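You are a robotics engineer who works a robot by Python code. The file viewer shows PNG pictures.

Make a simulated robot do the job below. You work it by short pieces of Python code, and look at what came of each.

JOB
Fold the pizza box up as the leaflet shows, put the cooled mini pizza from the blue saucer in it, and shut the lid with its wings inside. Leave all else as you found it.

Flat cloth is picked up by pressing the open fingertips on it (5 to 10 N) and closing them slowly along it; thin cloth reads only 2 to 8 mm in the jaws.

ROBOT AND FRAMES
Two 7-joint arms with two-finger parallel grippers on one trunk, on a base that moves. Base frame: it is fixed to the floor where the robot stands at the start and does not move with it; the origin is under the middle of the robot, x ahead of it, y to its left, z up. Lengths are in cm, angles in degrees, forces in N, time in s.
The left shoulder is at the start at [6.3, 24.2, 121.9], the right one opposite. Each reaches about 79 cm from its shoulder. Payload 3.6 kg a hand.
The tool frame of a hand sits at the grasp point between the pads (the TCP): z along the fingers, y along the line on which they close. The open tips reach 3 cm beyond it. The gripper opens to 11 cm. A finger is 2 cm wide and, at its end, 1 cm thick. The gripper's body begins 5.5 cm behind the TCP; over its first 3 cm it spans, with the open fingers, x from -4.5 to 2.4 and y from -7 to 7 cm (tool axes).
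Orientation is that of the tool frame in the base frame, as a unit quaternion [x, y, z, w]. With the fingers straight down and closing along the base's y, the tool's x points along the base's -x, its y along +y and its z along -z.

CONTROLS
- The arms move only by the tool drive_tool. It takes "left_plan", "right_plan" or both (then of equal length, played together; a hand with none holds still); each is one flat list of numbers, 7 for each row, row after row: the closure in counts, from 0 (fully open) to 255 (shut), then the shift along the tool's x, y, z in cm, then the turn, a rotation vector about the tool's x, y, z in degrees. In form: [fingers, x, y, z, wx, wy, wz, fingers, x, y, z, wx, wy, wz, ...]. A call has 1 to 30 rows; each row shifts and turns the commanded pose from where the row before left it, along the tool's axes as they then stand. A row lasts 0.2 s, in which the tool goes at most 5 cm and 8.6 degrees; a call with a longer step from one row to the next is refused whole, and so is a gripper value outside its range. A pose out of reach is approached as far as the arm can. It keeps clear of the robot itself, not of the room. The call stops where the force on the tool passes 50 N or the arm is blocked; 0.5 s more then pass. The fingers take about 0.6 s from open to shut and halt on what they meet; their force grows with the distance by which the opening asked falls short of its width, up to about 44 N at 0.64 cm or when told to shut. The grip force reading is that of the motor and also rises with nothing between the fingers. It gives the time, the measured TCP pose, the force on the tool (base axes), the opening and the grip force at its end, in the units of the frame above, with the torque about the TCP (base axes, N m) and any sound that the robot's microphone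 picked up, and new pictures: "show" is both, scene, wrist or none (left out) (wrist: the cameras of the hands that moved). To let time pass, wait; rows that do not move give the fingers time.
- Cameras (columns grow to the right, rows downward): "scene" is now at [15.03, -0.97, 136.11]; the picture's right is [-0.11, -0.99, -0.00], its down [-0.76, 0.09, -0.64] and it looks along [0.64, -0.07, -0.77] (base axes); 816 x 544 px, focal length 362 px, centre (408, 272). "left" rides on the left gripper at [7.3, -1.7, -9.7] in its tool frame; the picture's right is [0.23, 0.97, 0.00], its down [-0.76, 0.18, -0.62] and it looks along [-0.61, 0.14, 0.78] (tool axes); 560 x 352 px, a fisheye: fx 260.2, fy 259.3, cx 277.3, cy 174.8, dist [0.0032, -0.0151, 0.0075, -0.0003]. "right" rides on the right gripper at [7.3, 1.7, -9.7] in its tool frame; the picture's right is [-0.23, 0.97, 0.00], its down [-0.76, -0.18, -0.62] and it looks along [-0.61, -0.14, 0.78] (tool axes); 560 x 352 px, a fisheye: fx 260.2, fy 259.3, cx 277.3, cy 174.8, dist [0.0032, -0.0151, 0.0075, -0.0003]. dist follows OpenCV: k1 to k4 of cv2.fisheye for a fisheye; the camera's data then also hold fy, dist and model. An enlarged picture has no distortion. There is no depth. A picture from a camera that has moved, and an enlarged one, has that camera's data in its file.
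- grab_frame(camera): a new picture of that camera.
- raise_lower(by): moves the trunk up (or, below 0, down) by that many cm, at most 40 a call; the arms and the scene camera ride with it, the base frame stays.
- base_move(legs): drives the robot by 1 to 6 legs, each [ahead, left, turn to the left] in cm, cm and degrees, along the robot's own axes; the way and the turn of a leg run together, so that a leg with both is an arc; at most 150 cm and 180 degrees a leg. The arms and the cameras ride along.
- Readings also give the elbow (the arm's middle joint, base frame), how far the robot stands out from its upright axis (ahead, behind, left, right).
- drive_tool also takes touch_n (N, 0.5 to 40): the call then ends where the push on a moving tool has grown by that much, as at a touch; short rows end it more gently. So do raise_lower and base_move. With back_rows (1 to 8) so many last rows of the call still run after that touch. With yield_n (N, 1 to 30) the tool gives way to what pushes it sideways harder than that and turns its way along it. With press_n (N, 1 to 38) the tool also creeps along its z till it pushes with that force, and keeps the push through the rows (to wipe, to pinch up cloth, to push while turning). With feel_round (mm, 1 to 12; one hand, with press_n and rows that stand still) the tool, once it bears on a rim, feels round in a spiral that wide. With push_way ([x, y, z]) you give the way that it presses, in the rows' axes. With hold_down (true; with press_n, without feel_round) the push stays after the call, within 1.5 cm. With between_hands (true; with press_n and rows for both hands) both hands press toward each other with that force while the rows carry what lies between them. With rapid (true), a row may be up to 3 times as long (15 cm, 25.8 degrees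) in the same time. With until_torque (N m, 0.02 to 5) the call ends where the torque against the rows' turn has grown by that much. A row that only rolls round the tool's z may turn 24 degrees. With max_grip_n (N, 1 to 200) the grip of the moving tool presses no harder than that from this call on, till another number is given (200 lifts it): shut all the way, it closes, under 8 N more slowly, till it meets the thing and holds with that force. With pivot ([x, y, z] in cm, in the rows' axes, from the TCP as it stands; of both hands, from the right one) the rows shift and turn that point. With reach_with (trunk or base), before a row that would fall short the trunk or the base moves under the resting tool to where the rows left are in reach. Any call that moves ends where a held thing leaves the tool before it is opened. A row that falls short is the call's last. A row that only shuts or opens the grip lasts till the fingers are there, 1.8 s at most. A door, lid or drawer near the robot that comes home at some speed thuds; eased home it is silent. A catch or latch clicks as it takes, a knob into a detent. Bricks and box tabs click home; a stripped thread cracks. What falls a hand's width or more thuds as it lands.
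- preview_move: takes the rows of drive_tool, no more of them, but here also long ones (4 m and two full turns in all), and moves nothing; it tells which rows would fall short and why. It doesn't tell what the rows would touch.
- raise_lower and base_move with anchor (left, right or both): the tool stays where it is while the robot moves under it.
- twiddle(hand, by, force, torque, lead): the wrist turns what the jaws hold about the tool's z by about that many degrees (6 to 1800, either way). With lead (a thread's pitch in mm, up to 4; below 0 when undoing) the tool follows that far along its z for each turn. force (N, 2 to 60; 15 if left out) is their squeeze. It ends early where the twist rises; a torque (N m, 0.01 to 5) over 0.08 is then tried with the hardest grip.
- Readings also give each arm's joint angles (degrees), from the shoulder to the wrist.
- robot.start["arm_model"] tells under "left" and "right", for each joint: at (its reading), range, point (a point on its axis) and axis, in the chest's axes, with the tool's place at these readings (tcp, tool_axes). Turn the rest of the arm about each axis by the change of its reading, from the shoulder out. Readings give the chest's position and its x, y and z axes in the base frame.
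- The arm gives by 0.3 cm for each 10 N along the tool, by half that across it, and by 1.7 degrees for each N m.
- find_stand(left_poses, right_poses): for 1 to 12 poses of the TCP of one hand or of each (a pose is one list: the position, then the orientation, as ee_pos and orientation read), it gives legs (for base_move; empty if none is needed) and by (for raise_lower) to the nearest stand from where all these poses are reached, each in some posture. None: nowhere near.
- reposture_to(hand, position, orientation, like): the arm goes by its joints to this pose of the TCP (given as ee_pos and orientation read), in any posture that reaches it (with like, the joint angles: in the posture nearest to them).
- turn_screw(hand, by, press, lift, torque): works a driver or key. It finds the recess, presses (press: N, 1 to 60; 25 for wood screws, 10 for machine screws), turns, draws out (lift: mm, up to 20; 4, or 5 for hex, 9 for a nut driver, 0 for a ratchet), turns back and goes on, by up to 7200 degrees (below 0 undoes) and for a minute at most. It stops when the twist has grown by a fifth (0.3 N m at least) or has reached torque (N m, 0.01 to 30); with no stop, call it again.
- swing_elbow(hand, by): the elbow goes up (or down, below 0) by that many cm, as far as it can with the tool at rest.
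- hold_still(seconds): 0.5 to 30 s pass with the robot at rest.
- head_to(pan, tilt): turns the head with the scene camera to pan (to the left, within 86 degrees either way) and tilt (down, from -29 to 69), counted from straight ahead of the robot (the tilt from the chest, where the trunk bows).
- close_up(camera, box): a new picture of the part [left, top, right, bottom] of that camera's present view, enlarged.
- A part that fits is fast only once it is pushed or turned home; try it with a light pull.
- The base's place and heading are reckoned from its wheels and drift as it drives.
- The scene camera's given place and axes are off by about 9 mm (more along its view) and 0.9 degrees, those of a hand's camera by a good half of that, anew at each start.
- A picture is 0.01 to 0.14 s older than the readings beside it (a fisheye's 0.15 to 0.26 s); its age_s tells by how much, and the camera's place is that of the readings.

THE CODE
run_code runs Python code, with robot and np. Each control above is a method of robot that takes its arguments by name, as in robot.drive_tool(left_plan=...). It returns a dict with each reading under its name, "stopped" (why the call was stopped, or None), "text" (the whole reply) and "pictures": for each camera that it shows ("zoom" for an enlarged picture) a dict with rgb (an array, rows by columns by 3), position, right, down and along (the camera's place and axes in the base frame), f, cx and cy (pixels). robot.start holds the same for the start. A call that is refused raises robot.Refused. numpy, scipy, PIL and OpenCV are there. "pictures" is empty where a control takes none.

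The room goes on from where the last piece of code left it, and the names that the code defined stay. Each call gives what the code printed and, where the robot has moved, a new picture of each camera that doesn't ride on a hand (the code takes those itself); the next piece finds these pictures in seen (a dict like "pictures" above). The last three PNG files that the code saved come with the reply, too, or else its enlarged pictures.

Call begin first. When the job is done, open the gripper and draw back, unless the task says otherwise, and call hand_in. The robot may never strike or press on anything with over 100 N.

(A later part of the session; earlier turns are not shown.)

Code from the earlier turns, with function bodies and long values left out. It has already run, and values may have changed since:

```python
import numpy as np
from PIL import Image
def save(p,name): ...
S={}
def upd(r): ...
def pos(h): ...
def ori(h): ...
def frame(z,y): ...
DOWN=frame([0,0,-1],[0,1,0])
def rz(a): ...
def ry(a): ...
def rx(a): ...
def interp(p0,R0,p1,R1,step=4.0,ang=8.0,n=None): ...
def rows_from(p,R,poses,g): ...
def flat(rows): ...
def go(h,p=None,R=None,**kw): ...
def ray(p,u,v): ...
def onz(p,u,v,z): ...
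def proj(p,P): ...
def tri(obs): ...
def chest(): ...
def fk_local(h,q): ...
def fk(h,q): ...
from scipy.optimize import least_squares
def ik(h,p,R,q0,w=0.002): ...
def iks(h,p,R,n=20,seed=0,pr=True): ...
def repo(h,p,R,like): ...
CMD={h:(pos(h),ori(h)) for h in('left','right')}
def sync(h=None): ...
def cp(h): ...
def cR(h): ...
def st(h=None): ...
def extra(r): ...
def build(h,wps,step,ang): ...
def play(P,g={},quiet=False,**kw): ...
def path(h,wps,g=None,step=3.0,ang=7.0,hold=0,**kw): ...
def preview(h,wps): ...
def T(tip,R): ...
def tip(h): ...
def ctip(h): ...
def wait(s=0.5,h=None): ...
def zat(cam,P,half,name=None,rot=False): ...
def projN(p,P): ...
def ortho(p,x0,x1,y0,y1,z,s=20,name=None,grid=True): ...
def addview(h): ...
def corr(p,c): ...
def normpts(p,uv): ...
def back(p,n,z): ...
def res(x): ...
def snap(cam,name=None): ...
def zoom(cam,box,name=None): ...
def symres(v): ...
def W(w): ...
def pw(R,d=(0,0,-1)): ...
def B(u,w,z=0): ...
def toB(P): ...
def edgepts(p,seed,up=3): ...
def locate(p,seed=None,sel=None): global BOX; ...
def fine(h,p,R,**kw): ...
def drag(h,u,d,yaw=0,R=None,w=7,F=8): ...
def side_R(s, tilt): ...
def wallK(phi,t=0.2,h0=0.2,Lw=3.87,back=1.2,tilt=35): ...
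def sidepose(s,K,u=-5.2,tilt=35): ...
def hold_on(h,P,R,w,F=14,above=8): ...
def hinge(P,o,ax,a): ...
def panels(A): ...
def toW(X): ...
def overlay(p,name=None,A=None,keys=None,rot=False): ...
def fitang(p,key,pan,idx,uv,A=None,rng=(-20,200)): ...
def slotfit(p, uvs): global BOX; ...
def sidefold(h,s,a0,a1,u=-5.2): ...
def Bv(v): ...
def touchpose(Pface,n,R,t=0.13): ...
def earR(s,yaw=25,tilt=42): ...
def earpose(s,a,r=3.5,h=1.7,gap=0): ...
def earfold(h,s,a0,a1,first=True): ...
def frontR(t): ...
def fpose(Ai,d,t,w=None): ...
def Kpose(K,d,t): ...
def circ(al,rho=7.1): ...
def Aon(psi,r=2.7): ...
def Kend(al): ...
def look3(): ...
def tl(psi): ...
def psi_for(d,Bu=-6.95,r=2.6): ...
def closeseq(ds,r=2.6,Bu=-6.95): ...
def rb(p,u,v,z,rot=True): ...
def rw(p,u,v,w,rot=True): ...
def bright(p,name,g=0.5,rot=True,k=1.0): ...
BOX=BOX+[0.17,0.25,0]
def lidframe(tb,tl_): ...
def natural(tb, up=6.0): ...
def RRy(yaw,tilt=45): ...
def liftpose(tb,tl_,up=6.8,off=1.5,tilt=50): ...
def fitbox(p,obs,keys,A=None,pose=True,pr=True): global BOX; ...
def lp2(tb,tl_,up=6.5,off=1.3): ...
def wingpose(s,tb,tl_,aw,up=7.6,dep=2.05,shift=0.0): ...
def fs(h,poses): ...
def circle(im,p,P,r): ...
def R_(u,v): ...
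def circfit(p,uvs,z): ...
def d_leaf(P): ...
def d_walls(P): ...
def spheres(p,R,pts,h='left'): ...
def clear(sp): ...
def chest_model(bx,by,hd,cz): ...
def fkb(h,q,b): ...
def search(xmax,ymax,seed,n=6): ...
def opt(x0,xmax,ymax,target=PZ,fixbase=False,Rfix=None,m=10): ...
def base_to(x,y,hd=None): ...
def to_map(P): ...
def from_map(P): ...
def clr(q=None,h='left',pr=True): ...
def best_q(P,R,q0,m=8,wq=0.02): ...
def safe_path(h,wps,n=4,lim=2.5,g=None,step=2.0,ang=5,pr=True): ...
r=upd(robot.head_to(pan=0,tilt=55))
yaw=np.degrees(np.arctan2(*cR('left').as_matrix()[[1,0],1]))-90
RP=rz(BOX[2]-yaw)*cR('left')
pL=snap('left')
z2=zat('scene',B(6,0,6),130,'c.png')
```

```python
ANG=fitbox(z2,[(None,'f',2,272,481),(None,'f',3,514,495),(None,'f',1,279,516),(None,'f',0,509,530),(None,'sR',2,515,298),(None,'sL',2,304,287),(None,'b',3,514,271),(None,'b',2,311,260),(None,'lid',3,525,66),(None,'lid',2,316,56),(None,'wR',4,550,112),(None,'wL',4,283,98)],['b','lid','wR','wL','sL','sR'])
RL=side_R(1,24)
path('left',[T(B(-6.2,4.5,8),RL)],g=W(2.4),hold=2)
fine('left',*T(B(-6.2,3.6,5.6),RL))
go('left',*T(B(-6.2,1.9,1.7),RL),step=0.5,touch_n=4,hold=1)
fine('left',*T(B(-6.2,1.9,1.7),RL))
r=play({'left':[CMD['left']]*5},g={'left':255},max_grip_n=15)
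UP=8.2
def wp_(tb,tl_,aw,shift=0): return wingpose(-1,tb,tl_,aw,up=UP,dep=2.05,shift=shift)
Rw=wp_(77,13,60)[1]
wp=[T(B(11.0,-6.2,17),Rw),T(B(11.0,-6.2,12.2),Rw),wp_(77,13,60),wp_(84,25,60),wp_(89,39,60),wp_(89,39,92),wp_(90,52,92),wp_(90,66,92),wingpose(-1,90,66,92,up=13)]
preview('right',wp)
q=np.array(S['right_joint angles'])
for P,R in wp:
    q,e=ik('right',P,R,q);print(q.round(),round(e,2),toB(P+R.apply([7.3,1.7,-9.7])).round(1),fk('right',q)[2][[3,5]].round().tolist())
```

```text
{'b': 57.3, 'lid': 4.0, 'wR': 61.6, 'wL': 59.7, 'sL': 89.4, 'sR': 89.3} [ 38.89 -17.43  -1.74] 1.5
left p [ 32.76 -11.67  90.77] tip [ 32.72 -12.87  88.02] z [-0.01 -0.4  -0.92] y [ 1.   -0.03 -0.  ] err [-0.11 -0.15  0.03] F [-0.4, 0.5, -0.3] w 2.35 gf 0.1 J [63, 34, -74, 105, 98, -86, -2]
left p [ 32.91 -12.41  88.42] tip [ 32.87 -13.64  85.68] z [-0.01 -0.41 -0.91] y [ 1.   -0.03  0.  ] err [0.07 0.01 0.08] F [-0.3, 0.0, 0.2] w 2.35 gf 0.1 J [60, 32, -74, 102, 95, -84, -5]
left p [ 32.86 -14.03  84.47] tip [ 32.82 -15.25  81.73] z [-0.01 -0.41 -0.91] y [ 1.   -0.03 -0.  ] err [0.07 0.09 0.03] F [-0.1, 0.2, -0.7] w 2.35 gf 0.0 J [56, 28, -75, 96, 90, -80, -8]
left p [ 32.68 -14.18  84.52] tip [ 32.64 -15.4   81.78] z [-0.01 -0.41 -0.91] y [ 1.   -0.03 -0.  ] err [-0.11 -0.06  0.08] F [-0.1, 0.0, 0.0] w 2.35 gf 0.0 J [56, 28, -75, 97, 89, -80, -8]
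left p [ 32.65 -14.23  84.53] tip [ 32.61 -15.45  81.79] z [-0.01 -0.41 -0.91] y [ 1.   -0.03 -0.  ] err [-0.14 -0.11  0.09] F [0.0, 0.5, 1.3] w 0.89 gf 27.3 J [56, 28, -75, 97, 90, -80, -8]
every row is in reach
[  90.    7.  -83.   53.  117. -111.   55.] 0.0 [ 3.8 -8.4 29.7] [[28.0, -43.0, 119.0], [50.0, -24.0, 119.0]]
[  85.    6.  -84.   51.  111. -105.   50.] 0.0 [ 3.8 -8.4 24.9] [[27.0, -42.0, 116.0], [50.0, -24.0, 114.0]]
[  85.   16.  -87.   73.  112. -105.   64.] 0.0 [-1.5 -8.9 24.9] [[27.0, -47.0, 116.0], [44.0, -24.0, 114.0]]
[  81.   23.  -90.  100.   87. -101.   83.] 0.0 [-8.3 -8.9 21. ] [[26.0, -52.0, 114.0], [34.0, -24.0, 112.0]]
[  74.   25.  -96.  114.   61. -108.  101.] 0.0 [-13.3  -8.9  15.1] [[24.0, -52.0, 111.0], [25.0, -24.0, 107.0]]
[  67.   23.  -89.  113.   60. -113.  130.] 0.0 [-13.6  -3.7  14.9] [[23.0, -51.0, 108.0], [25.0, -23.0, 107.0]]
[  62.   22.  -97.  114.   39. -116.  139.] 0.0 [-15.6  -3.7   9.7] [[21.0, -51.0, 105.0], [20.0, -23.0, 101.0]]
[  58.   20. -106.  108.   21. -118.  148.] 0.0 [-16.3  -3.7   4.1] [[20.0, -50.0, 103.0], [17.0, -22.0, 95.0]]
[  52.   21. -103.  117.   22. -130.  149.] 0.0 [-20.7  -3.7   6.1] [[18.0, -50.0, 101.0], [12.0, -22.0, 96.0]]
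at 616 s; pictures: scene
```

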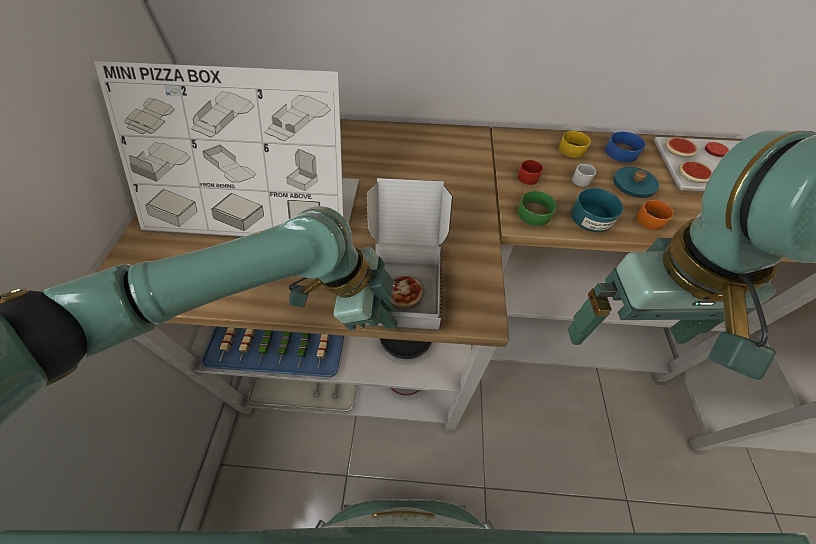

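```python
play({'left':[CMD['left']]*4},g={'left':W(2.4)},max_grip_n=200,quiet=True)
go('left',*T(B(-6.2,4.5,8),RL),step=1,quiet=True)
go('left',*T(B(-9,17,12),side_R(1,30)),g=255,quiet=True)
go('right',[32,-38,103],rz(30)*DOWN,quiet=True)
r=upd(robot.base_move(legs=[[9.5,0,0]])); extra(r); sync(); print(S['robot x, y, heading']); st()
r=upd(robot.head_to(pan=0,tilt=60))
z2=zat('scene',B(6,0,6),140,'c.png')
```

```text
[-0.48, -18.42, 1.3]
left p [39.86  1.43 94.28] tip [ 3.983e+01 -7.000e-02  9.168e+01] z [-0.01 -0.5  -0.87] y [ 1.   -0.03  0.  ] err [0. 0. 0.] F [0.1, 0.3, -0.1] w 0.01 gf 34.0 J [58, 59, -65, 116, 112, -80, -22]
right p [ 41.22 -37.86 102.74] tip [ 41.23 -37.86  99.74] z [ 0. -0. -1.] y [-0.5   0.87 -0.  ] err [0. 0. 0.] F [0.3, -0.2, 0.9] w 10.97 gf 0.1 J [91, 50, -85, 120, 125, -113, 78]
at 624 s; pictures: scene, c.png
```

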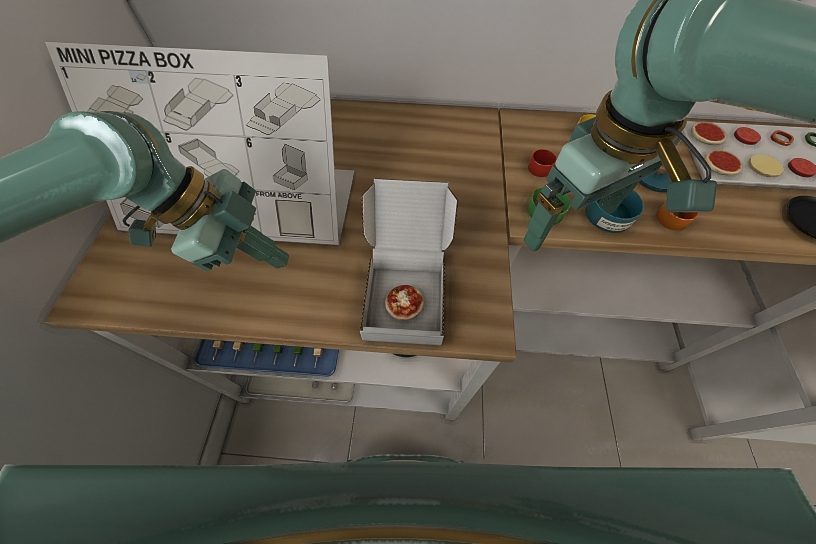

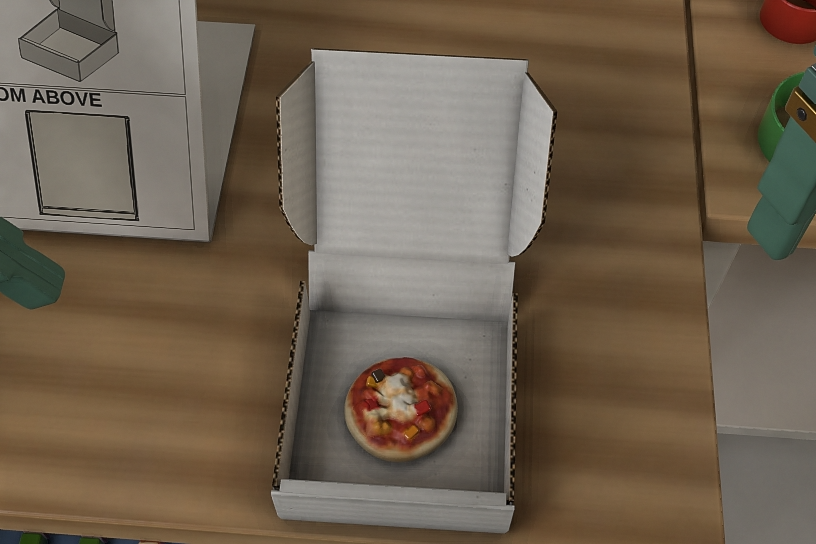

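```python
ANG=fitbox(z2,[(None,'f',2,271,492),(None,'f',3,514,506),(None,'f',1,279,518),(None,'f',0,509,532),(None,'sR',2,516,293),(None,'sL',2,302,282),(None,'b',3,515,263),(None,'b',2,309,251),(None,'lid',3,528,61),(None,'lid',2,311,50),(None,'wR',4,555,112),(None,'wL',4,278,98)],['b','lid','wR','wL','sL','sR'])
tb0,tl0,aw0=ANG['b'],ANG['lid'],ANG['wR']
wp=[wingpose(-1,tb0,tl0,aw0,up=14.0,dep=2.05),wingpose(-1,tb0,tl0,aw0,up=UP,dep=2.05)]
preview('right',wp+[wp_(77,13,60),wp_(84,25,60)])
for P,R in wp:
    q,e=ik('right',P,R,np.array(S['right_joint angles']));print(q.round(),round(e,2))
```

```text
{'b': 57.7, 'lid': 4.0, 'wR': 59.9, 'wL': 60.5, 'sL': 89.3, 'sR': 88.8} [ 38.97 -17.41  -1.56] 1.3
every row is in reach
[  88.   -4.  -80.   25.  149. -144.   60.] 0.01
[  83.    4.  -84.   43.  144. -131.   61.] 0.0
at 624 s; pictures: scene
```

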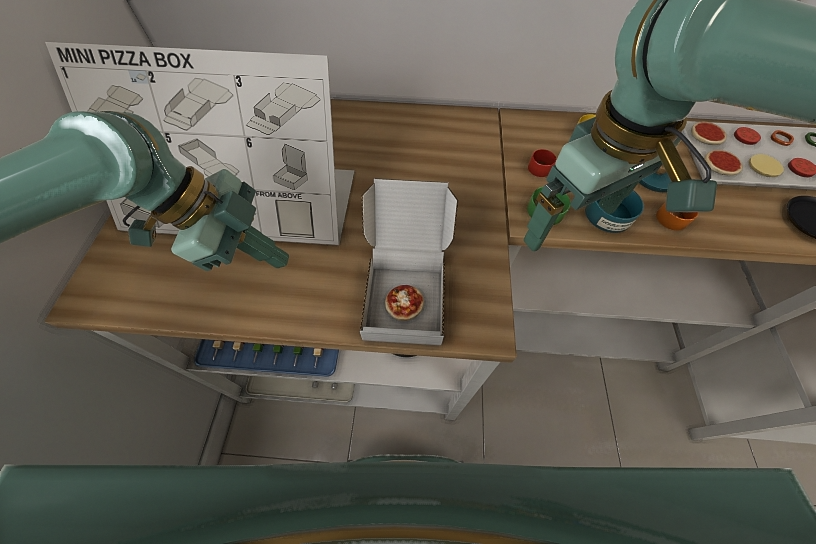

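```python
path('right',[([46,-30,104],rz(30)*DOWN),wingpose(-1,tb0,tl0,aw0,up=13.3,dep=2.05)],g=W(2.4),hold=2,step=2)
fine('right',*wingpose(-1,tb0,tl0,aw0,up=12.6,dep=2.05))
p=snap('right'); overlay(p,'a.png',rot=True,keys=['wR','lid'])
go('right',*wingpose(-1,tb0,tl0,aw0,up=UP,dep=2.05),step=0.5,hold=1)
fine('right',*wingpose(-1,tb0,tl0,aw0,up=UP,dep=2.05))
zr=zat('right',tip('right'),90,'b.png',True)
```

```text
right p [ 53.45 -24.48  98.84] tip [ 52.03 -24.45  96.2 ] z [-0.47  0.01 -0.88] y [-0.42  0.88  0.24] err [-0.18  0.06  0.14] F [0.3, -0.3, -0.4] w 2.43 gf 0.0 J [90, -1, -91, 31, 155, -137, 58]
right p [ 53.34 -24.71  98.09] tip [ 51.92 -24.68  95.45] z [-0.47  0.01 -0.88] y [-0.42  0.88  0.24] err [ 0.04 -0.18  0.  ] F [1.1, -0.5, 0.4] w 2.43 gf 0.0 J [89, -1, -91, 32, 154, -136, 58]
right p [ 51.3  -24.38  94.21] tip [ 49.88 -24.35  91.57] z [-0.47  0.01 -0.88] y [-0.42  0.88  0.23] err [ 0.09  0.1  -0.  ] F [-0.3, 0.3, -0.5] w 2.43 gf 0.1 J [85, 4, -91, 42, 147, -127, 58]
right p [ 51.31 -24.53  94.11] tip [ 49.89 -24.5   91.47] z [-0.47  0.01 -0.88] y [-0.42  0.88  0.24] err [ 0.1  -0.05 -0.1 ] F [0.2, -0.1, 0.3] w 2.43 gf 0.1 J [85, 4, -91, 43, 147, -127, 58]
at 632 s; pictures: scene, a.png, b.png
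```

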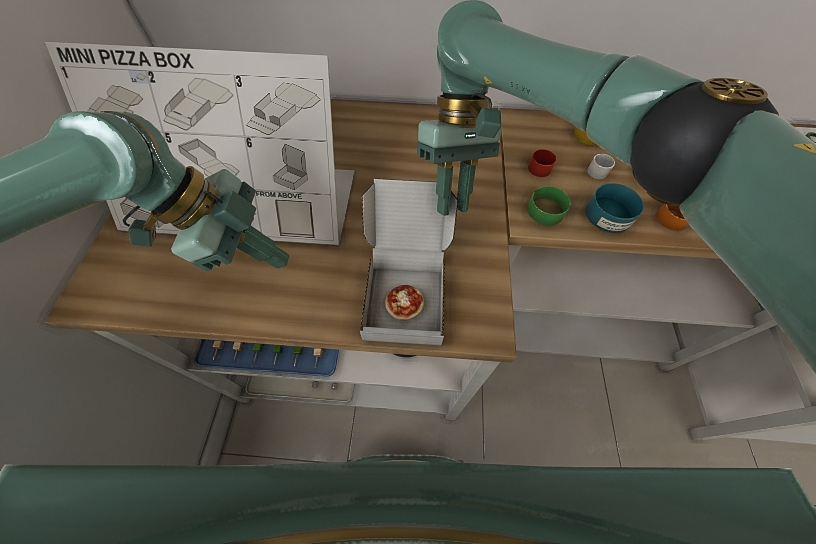

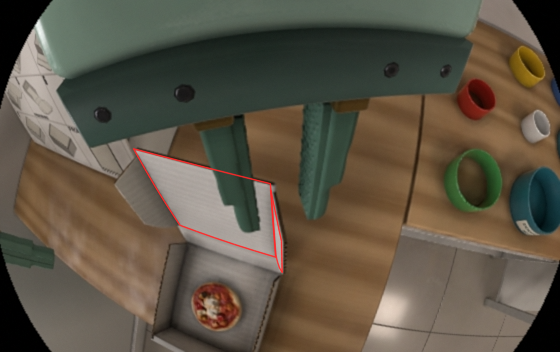

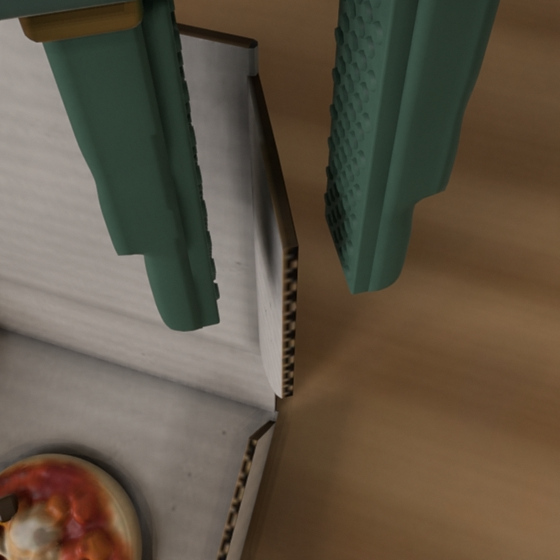

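```python
play({'right':[CMD['right']]*7},g={'right':[W(1.9),W(1.4),W(0.9),W(0.5),255,255,255]},max_grip_n=20)
seq=list(zip(np.linspace(tb0,82,16),np.linspace(tl0,20,16)))
play({'right':[wp_(a,b,aw0) for a,b in seq[1:]]+[wp_(82,20,aw0)]*3}); print(S['right_moment'])
z2=zat('scene',B(3,0,5),140,'c.png')
p=snap('left'); Image.fromarray(np.ascontiguousarray(p['rgb'][::-1,::-1])).save('b.png')
p=snap('right'); overlay(p,'a.png',rot=True,A=dict(ANG,b=82,lid=20),keys=['wR','wL','lid','sL','sR','b'])
```

```text
right p [ 51.27 -24.55  94.16] tip [ 49.86 -24.49  91.51] z [-0.47  0.02 -0.88] y [-0.42  0.87  0.24] err [ 0.06 -0.07 -0.05] F [1.1, -0.4, 1.3] w 0.22 gf 23.1 J [85, 5, -90, 44, 147, -127, 58]
right p [ 41.78 -24.33  94.86] tip [ 42.39 -24.32  91.92] z [ 0.2   0.   -0.98] y [-0.47  0.88 -0.09] err [-0.04 -0.11  0.18] F [0.9, 0.7, 0.4] w 0.22 gf 22.7 J [86, 26, -96, 114, 97, -102, 95]
[-0.03, 0.06, 0.01]
at 638 s; pictures: scene, c.png, b.png, a.png
```

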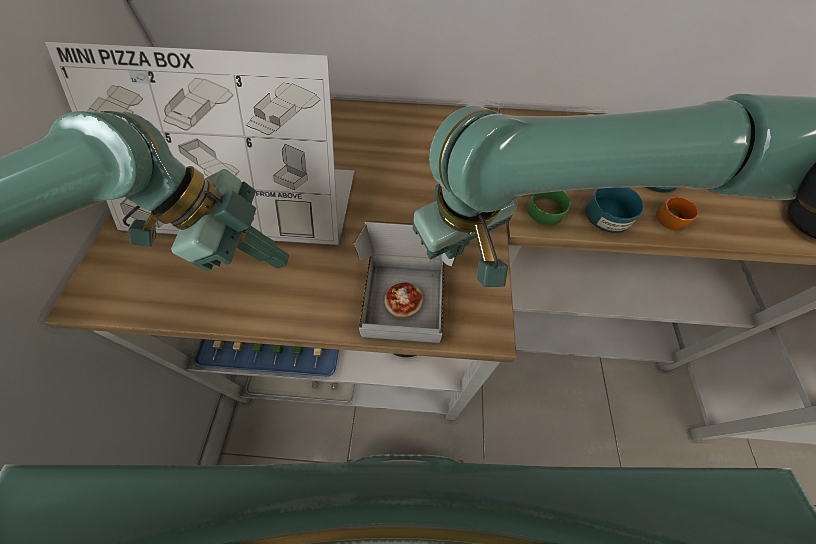

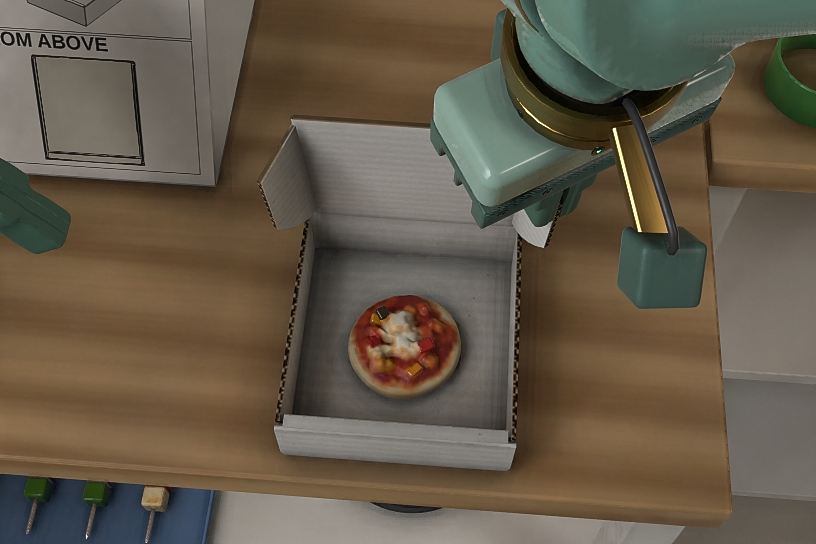

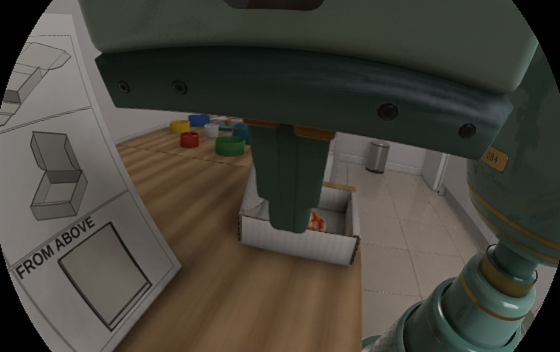

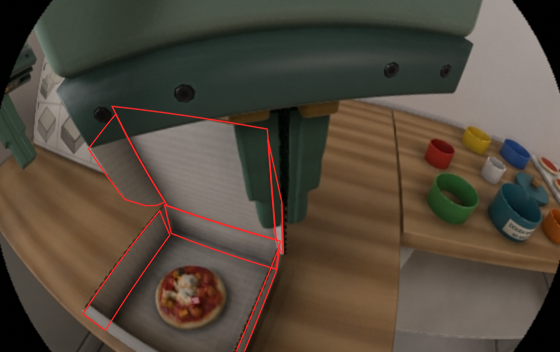

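```python
r=upd(robot.base_move(legs=[[-9,0,0]],anchor='right')); extra(r); print(S['robot x, y, heading']); st(); sync()
r=upd(robot.head_to(pan=0,tilt=55))
z2=zat('scene',B(3,0,5),120,'c.png')
p=snap('right'); overlay(p,'a.png',rot=True,A=dict(ANG,b=82,lid=20),keys=['wR','wL','lid','sL','sR','b'])
```

```text
[-9.71, -18.81, 1.6]
left p [30.72  1.2  94.44] tip [30.7  -0.3  91.84] z [-0.01 -0.5  -0.87] y [ 1.   -0.02  0.01] err [-9.14 -0.23  0.16] F [-0.8, 0.4, 1.2] w 0.01 gf 33.9 J [58, 59, -65, 116, 112, -80, -22]
right p [ 41.76 -24.19  94.64] tip [ 42.38 -24.18  91.7 ] z [ 0.21  0.   -0.98] y [-0.47  0.88 -0.1 ] err [-0.06  0.03 -0.04] F [-0.1, -1.0, 2.0] w 0.22 gf 22.8 J [85, 22, -91, 93, 97, -98, 76]
at 641 s; pictures: scene, c.png, a.png
```

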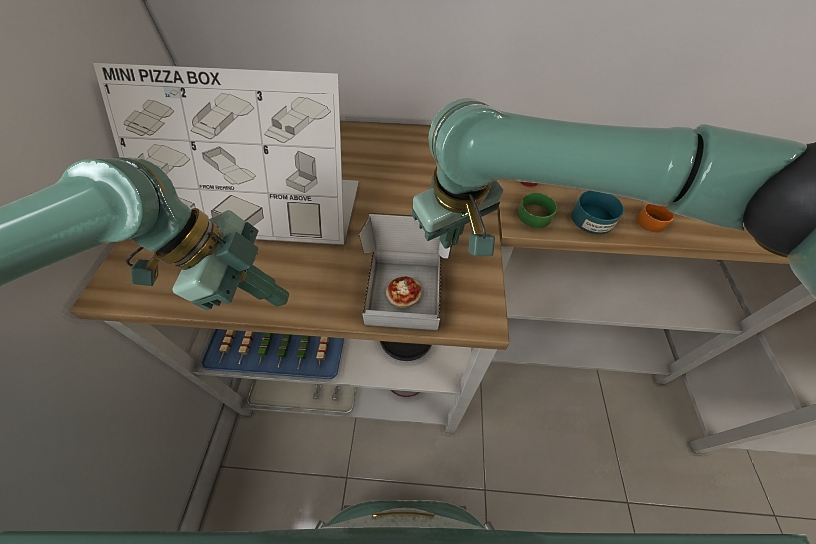

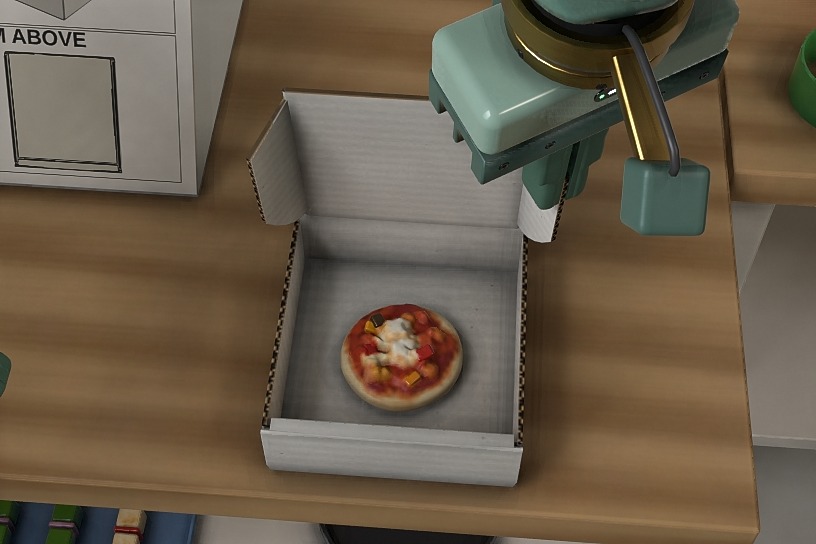

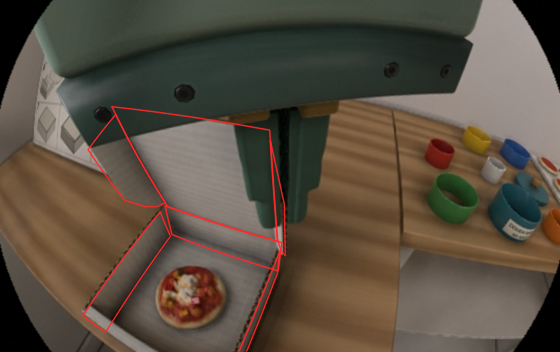

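```python
ANG=fitbox(z2,[(None,'f',2,261,430),(None,'f',3,522,448),(None,'f',1,269,468),(None,'f',0,516,485),(None,'sR',2,526,236),(None,'sL',2,296,222),(None,'b',2,303,214),(None,'lid',2,283,91),(None,'wL',4,249,160),(None,'wL',3,266,222),(None,'wR',3,554,240)],['b','lid','wR','wL'],A=dict(ANG,b=85,lid=17))
overlay(z2,'a.png')
P,R=wp_(ANG['b'],ANG['lid'],aw0);print('hand - model',toB(pos('right'))-toB(P),np.degrees((ori('right')*R.inv()).as_rotvec()).round(1))
RLp=side_R(1,55)
def lpush(tb,tl_,aw,up=8.3,dep=2.2,gap=0.0):
    o,a,n=lidframe(tb,tl_);r=np.radians(aw);sv=np.array([0,1.,0])
    d=sv*np.cos(r)+n*np.sin(r);no=sv*np.sin(r)-n*np.cos(r)
    return touchpose(o+up*a+5.7*sv+dep*d+gap*no,no,RLp)
wl=[lpush(90,38,60,gap=5),lpush(90,38,60),lpush(90,38,94),lpush(90,52,94),lpush(90,66,94)]
preview('left',wl)
q=np.array(S['left_joint angles'])
for P,R in wl:
    q,e=ik('left',P,R,q);print(toB(P+3*R.as_matrix()[:,2]).round(1),q.round(),round(e,2),(P+R.apply([7.3,-1.7,-9.7])).round(1),fk('left',q)[2][[3,5]].round().tolist())
```

```text
{'b': 88.0, 'lid': 13.7, 'wR': 58.3, 'wL': 60.9} [ 39.46 -17.22  -2.31] 3.1
hand - model [-0.07674955 -0.14468123 -0.0932156 ] [ 0.3 -0.1  0.9]
every row is in reach
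[ 2.2 11.7 11.2] [ 54.  37. -52.  76. 132. -83. -52.] 0.0 [41.   9.  92.5] [[16.0, 23.0, 106.0], [43.0, 12.0, 104.0]]
[0.2 7.4 9.7] [ 51.  35. -54.  82. 126. -76. -50.] 0.0 [38.8  4.8 91. ] [[15.0, 22.0, 104.0], [41.0, 8.0, 102.0]]
[-0.3  6.2  9.3] [ 50.  34. -55.  83. 124. -74. -49.] 0.0 [38.3  3.6 90.6] [[15.0, 22.0, 104.0], [40.0, 7.0, 102.0]]
[-1.4  6.2  7.5] [ 47.  35. -54.  84. 122. -73. -51.] 0.0 [37.2  3.7 88.8] [[14.0, 22.0, 103.0], [39.0, 7.0, 100.0]]
[-1.9  6.2  5.5] [ 45.  34. -54.  82. 122. -71. -54.] 0.0 [36.7  3.7 86.8] [[14.0, 22.0, 102.0], [39.0, 7.0, 98.0]]
at 641 s; pictures: scene, a.png
```

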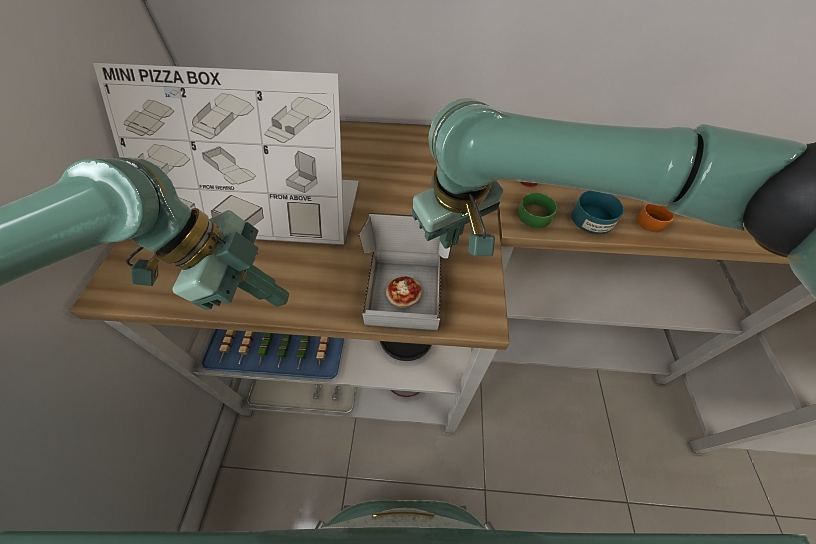

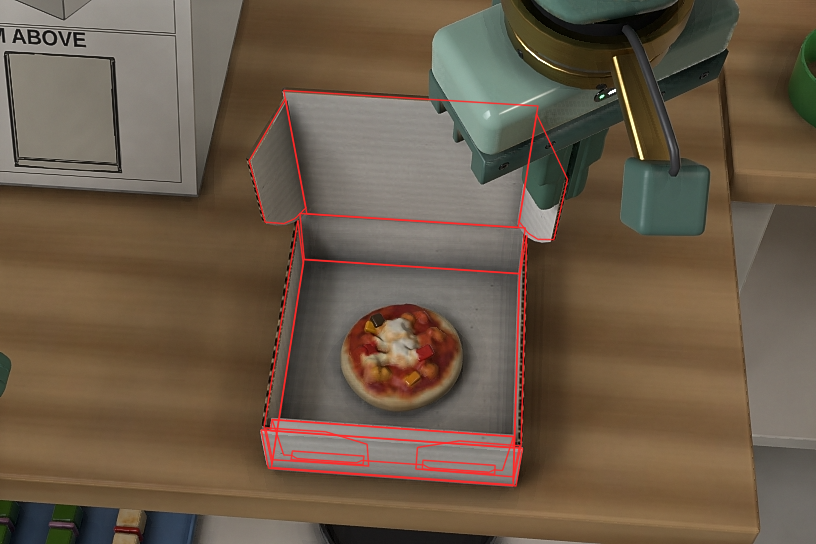

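```python
print(BOX, ANG, aw0, UP)
st('left'); st('right')
p=snap('scene','s0.png'); q=snap('right','r0.png'); l=snap('left','l0.png')
```

```text
[ 39.46338855 -17.21952568  -2.31260247] {'sL': np.float64(89.27315631977773), 'sR': np.float64(88.81088604142606), 'eL': 90, 'eR': 90, 'f': 90, 'sp': 90, 'inn': 90, 'b': np.float64(88.04327814050653), 'lid': np.float64(13.684153714390856), 'wL': np.float64(60.86916483985908), 'wR': np.float64(58.311568318189615)} 59.94715381689462 8.2
left p [30.77  1.2  94.43] tip [30.75 -0.3  91.83] z [-0.01 -0.5  -0.87] y [ 1.   -0.02  0.  ] err [ 0.05  0.   -0.01] F [0.1, 0.7, -0.3] w 0.01 gf 34.4 J [58, 59, -65, 116, 112, -80, -22]
right p [ 41.78 -24.19  94.64] tip [ 42.4  -24.19  91.7 ] z [ 0.21  0.   -0.98] y [-0.47  0.88 -0.1 ] err [0.02 0.   0.  ] F [-0.4, -0.1, 1.0] w 0.22 gf 23.7 J [85, 22, -91, 93, 98, -98, 76]
at 641 s; pictures: s0.png, r0.png, l0.png
```

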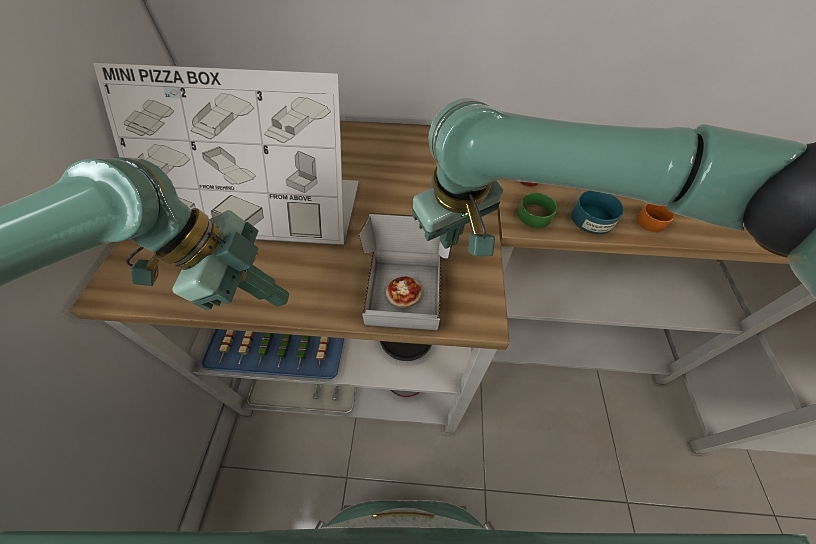

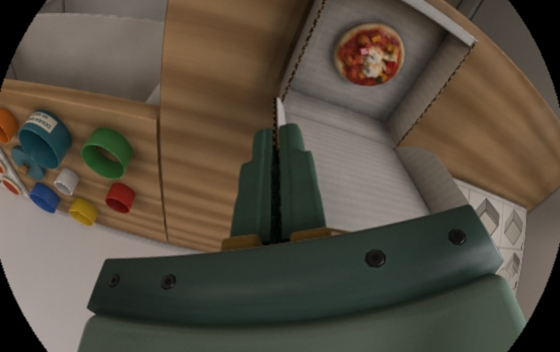

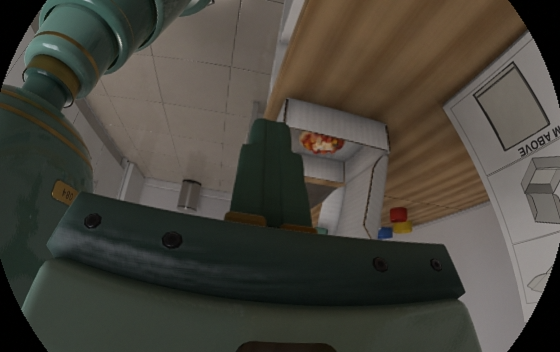

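```python
poses=[wp_(88+2*t,13.7+(38-13.7)*t,aw0) for t in np.linspace(0,1,13)[1:]]
r=play({'right':poses+[poses[-1]]*2})
A=dict(ANG);A.update(b=90,lid=38,wR=aw0,wL=61)
p=snap('scene');
z=zat('scene',B(0,0,6),80);overlay(z,'s1.png',A=A)
q=snap('right');overlay(q,'r1.png',A=A,rot=True)
l=zat('left',B(0,0,6),110);overlay(l,'l1.png',A=A,rot=True)
```

```text
right p [ 37.44 -23.84  91.9 ] tip [ 39.29 -23.92  89.54] z [ 0.62 -0.03 -0.79] y [-0.36  0.88 -0.31] err [-0.01  0.03  0.04] F [0.2, -0.3, 0.6] w 0.22 gf 22.6 J [80, 23, -102, 114, 63, -105, 106]
at 644 s; pictures: scene, s1.png, r1.png, l1.png
```

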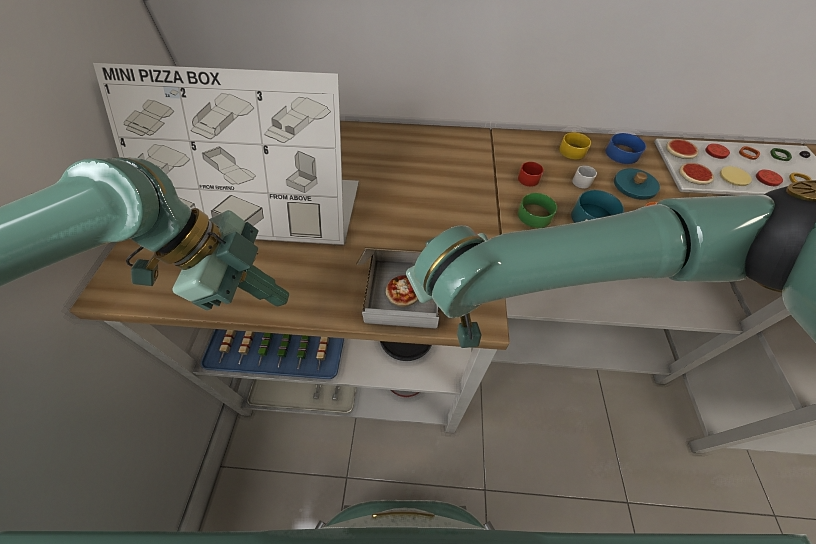

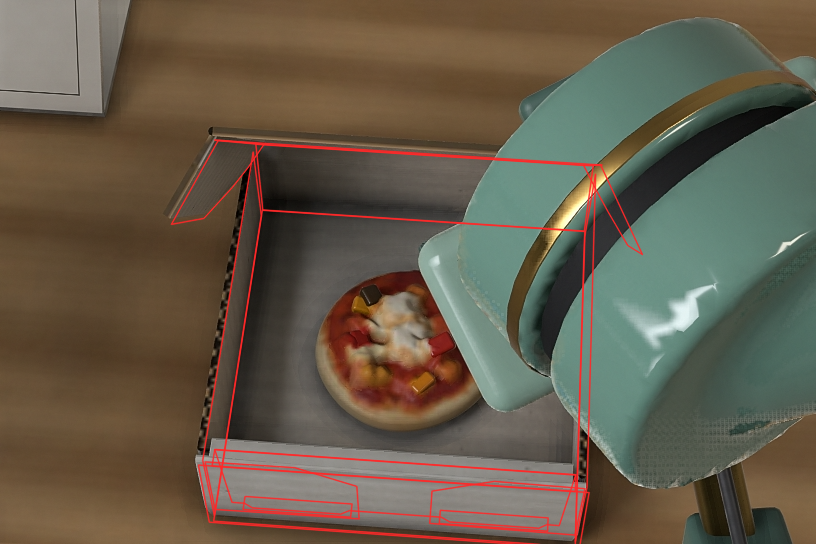

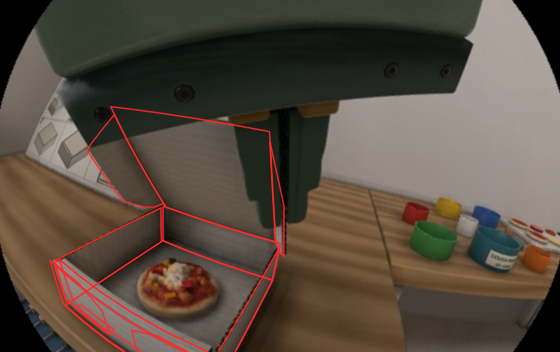

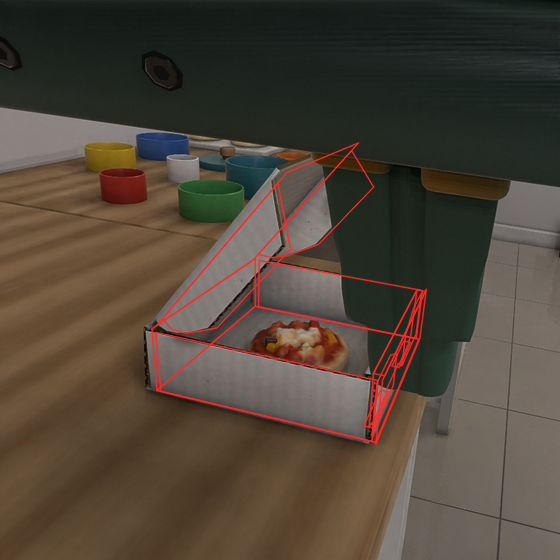

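```python
BOX0=BOX.copy()
print({k:np.round(v,2).tolist() for k,v in panels(A).items() if k in ('f','sL','lid','wL','b','sp')})
z=zat('scene',B(0,0,5),68);Image.fromarray(z['rgb']).save('s1.png')
q=snap('right')
zr=zat('right',B(2,2,6),110);Image.fromarray(np.ascontiguousarray(zr['rgb'][::-1,::-1])).save('r1.png')
```

```text
{'sL': [[-6.35, 6.1, 0.13], [-6.35, 6.15, 4.0], [6.28, 6.15, 4.0], [6.28, 6.1, 0.13]], 'wL': [[6.12, 5.7, 4.68], [5.28, 6.16, 4.41], [4.17, 6.57, 4.62], [1.98, 7.16, 5.7], [-1.87, 7.16, 10.62], [-0.53, 5.7, 13.19]], 'b': [[6.55, -6.08, 0.13], [6.55, 6.08, 0.13], [6.55, 6.08, 4.13], [6.55, -6.08, 4.13]], 'lid': [[6.55, -5.7, 4.13], [6.55, 5.7, 4.13], [-0.96, 5.7, 13.74], [-0.96, -5.7, 13.74]], 'f': [[-6.6, -6.24, 0.13], [-6.6, 6.24, 0.13], [-6.6, 6.24, 4.13], [-6.6, -6.24, 4.13]], 'sp': [[-6.6, -5.8, 4.13], [-6.6, 5.8, 4.13], [-6.0, 5.8, 4.13], [-6.0, -5.8, 4.13]]}
at 644 s; pictures: s1.png, r1.png
```

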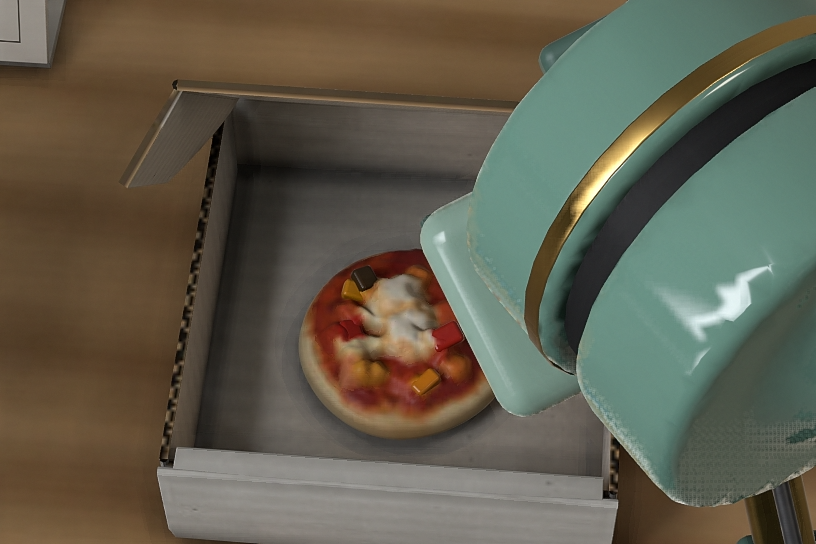

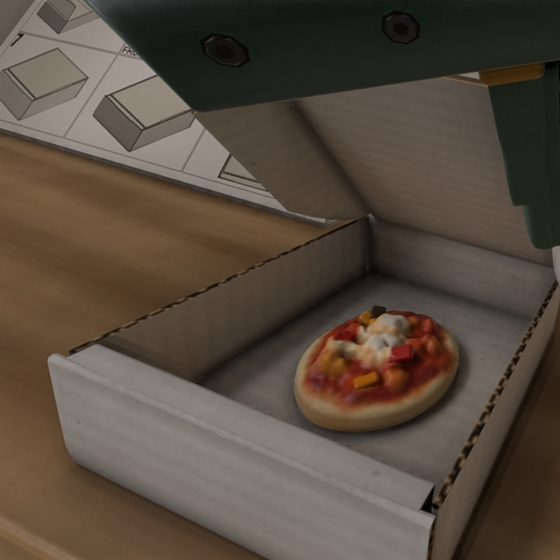

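```python
obs=[(z,'f',2,159,467),(z,'f',3,618,498),(z,'f',1,171,535),(z,'lid',2,177,86),(z,'wL',4,124,184),(z,'wL',5,179,92),
(zr,'f',2,560-52,560-356),(zr,'f',3,560-434,560-518),(zr,'f',1,560-72,560-459),(zr,'sL',2,560-364,560-218)]
A2=fitbox(None,obs,['lid','wL'],A=A)
overlay(z,'s1.png',A=A2);overlay(zr,'r1.png',A=A2,rot=True)
print(BOX-BOX0)
# where is my right grip in the new box frame
print(toB(tip('right')), toB(wp_(90,A2['lid'],aw0)[0]), toB(pos('right')))
P0=lpush(90,38,60,gap=5);P1=lpush(90,38,60);P2=lpush(90,38,94);P3=lpush(90,66,94)
print([np.round(x[0],2) for x in (P0,P1,P2,P3)])
print(preview('left',[P0,P1,P2,P3]))
```

```text
{'lid': 38.5, 'wL': 58.7} [ 39.84 -17.14  -2.17] 5.0
[0.37210427 0.08202681 0.14094829]
[-0.28624859 -6.79553926  9.54111711] [-1.81449889 -6.72663704 11.78660987] [-2.13979152 -6.78846077 11.9       ]
[array([42.54, -3.07, 92.96]), array([40.41, -7.32, 91.42]), array([39.84, -8.46, 91.01]), array([38.23, -8.41, 87.18])]
every row is in reach
{'stopped': None, 'text': 'every row is in reach', 'every row is in reach': '', 'pictures': {}}
at 644 s; pictures: scene, s1.png, r1.png
```

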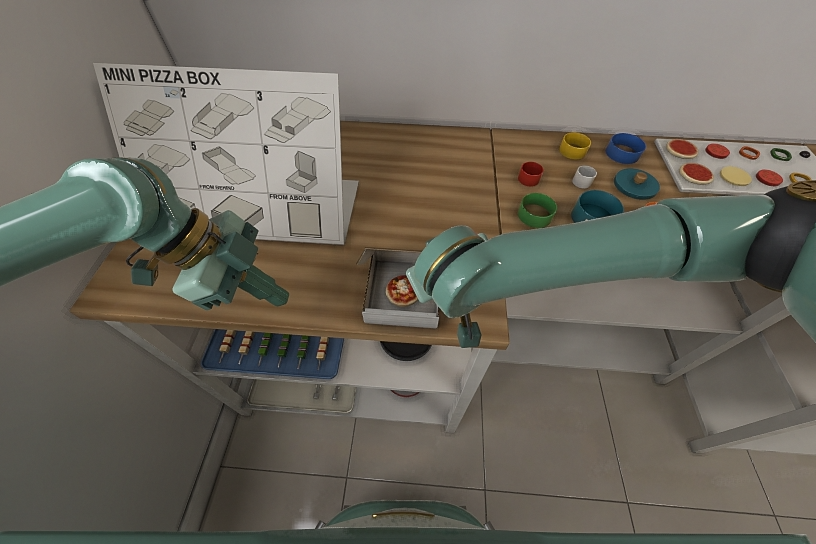

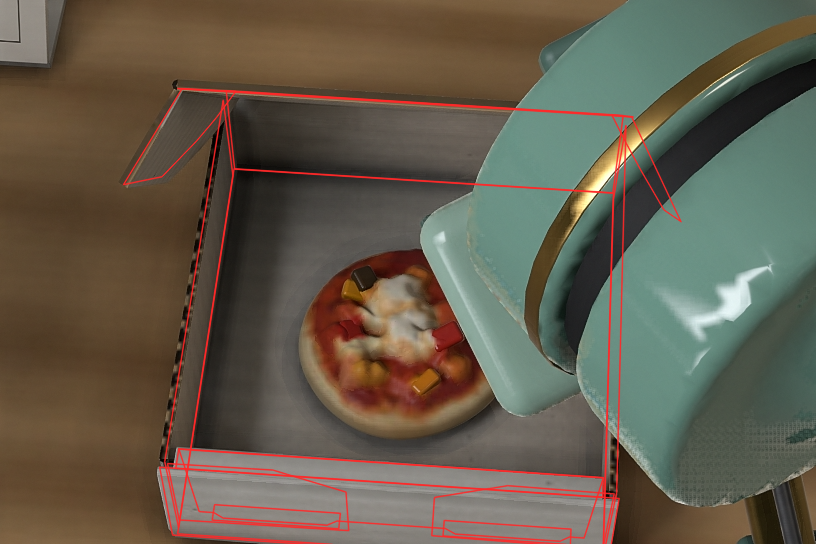

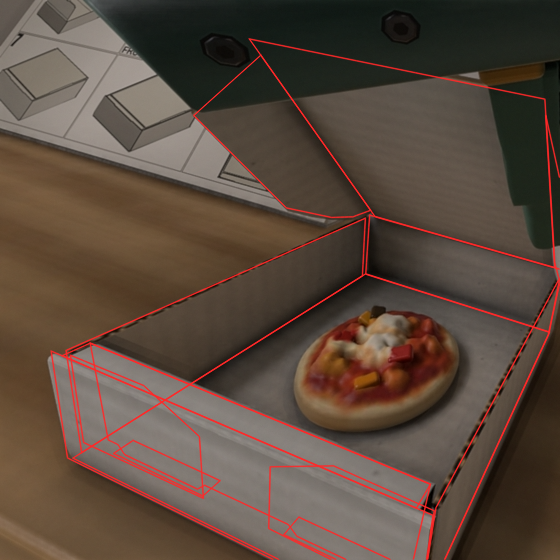

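```python
TB=91.5
def res_(x):
    p_,R_=wingpose(-1,TB,x[0],x[1],up=x[2],dep=2.05)
    return np.r_[p_-cp('right'),(R_*cR('right').inv()).as_rotvec()*6]
s_=least_squares(res_,[37,60,8.3]);print(s_.x,s_.fun.round(2))
TL,aw0,UP=s_.x
P0=lpush(TB,TL,59,gap=5);P1=lpush(TB,TL,59,gap=1.0)
r=path('left',[P0],step=2.5)
r=path('left',[P1],step=1.0,hold=2)
A=dict(A2);A.update(b=TB,lid=TL)
z=zat('scene',B(0,3,7),80);overlay(z,'s1.png',A=A,keys=['lid','wL','sL'])
l=snap('left');overlay(l,'l1.png',A=A,rot=True,keys=['lid','wL','sL'])
zr=zat('right',B(2,2,7),110);Image.fromarray(np.ascontiguousarray(zr['rgb'][::-1,::-1])).save('r1.png')
```

```text
[37.37209548 59.88287769  8.40285387] [ 0.04  0.09  0.03 -0.01 -0.09  0.02]
left p [42.49 -3.14 92.8 ] tip [42.39 -5.59 91.08] z [-0.03 -0.82 -0.57] y [ 1.   -0.04 -0.  ] err [ 0.08 -0.05 -0.15] F [-0.2, -0.4, -0.2] w 0.01 gf 34.1 J [55, 38, -55, 76, 134, -81, -54]
left p [40.73 -6.34 91.64] tip [40.63 -8.79 89.92] z [-0.03 -0.82 -0.57] y [ 1.   -0.04 -0.  ] err [ 0.05  0.12 -0.02] F [-0.1, -0.2, 0.3] w 0.01 gf 34.1 J [53, 37, -56, 81, 129, -75, -51]
at 647 s; pictures: scene, s1.png, l1.png, r1.png
```

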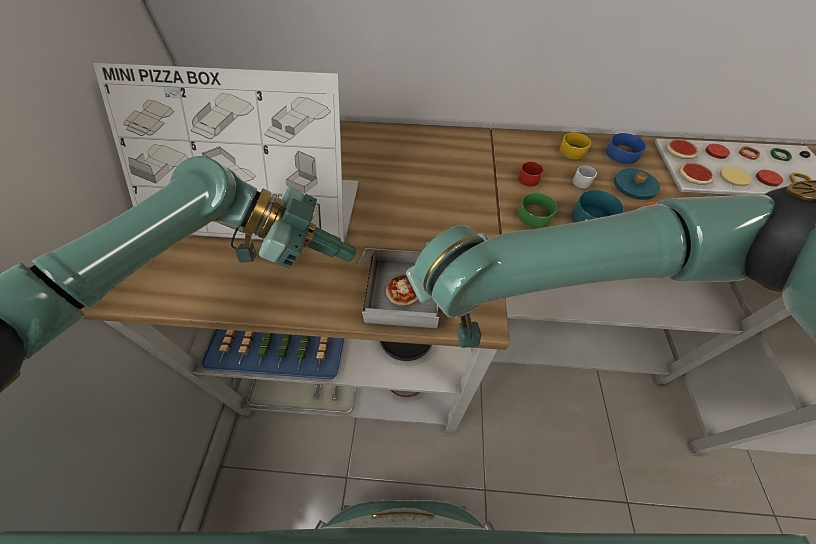

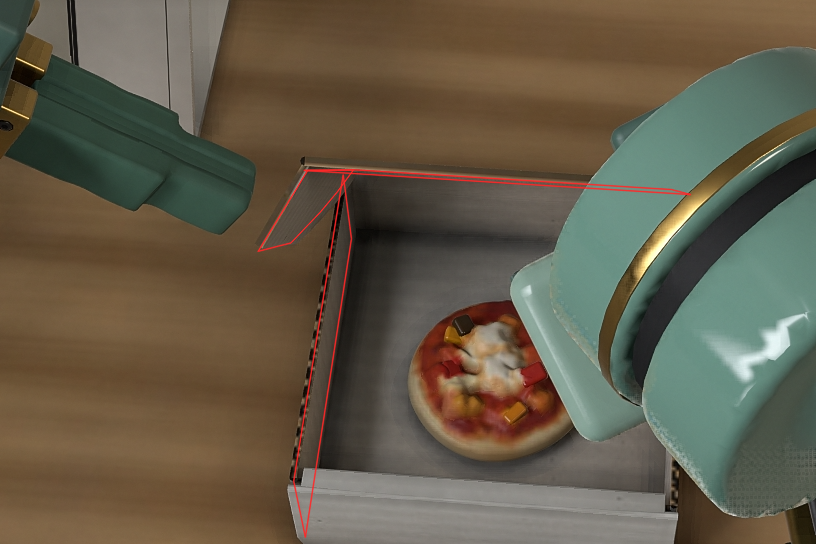

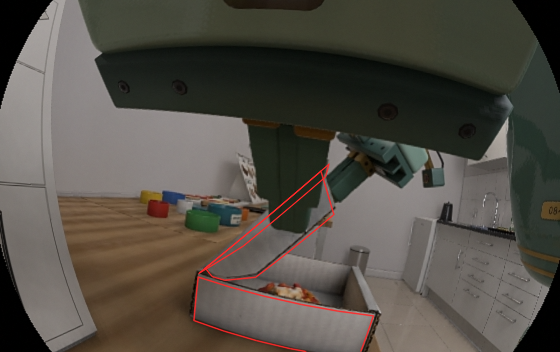

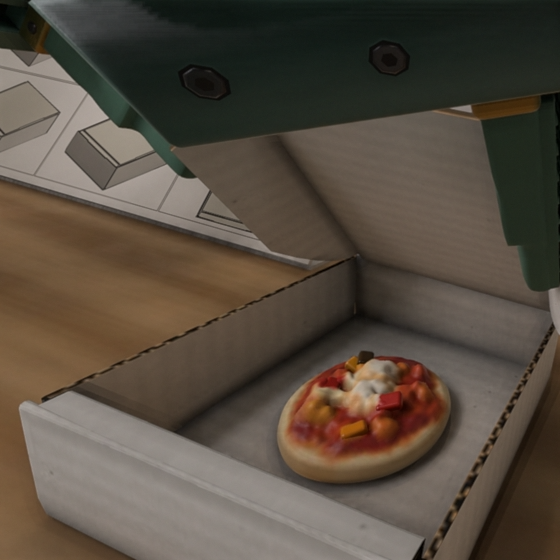

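```python
Lp=[lpush(TB,TL,59,gap=g_) for g_ in (0.6,0.2,0)]+[lpush(TB,TL,a_) for a_ in np.linspace(59,80,8)[1:]]
Rp=[CMD['right']]*3+[wp_(TB,TL,a_) for a_ in np.linspace(aw0,80,8)[1:]]
r=play({'left':Lp+[Lp[-1]]*2,'right':Rp+[Rp[-1]]*2})
A.update(wL=80,wR=80)
def look3(A,keys=['lid','wL','wR','sL','sR','f']):
    global z,l,zr
    z=zat('scene',B(0,1,6),75);overlay(z,'s1.png',A=A,keys=keys)
    l=zat('left',B(0,5,5),110);overlay(l,'l1.png',A=A,rot=True,keys=keys)
    zr=zat('right',B(2,0,6),130);overlay(zr,'r1.png',A=A,rot=True,keys=keys)
look3(A)
```

```text
left p [39.69 -7.75 90.95] tip [ 39.58 -10.2   89.23] z [-0.04 -0.82 -0.57] y [ 1.   -0.04 -0.  ] err [-0.13  0.23 -0.07] F [0.2, 2.1, 0.3] w 0.01 gf 33.8 J [52, 36, -57, 83, 126, -73, -50]
right p [ 37.39 -23.15  91.9 ] tip [ 39.26 -23.24  89.56] z [ 0.62 -0.03 -0.78] y [-0.1   0.99 -0.11] err [ 0.07 -0.05  0.16] F [0.2, -1.9, -0.5] w 0.22 gf 22.9 J [76, 22, -99, 113, 62, -109, 125]
at 650 s; pictures: scene, s1.png, l1.png, r1.png
```

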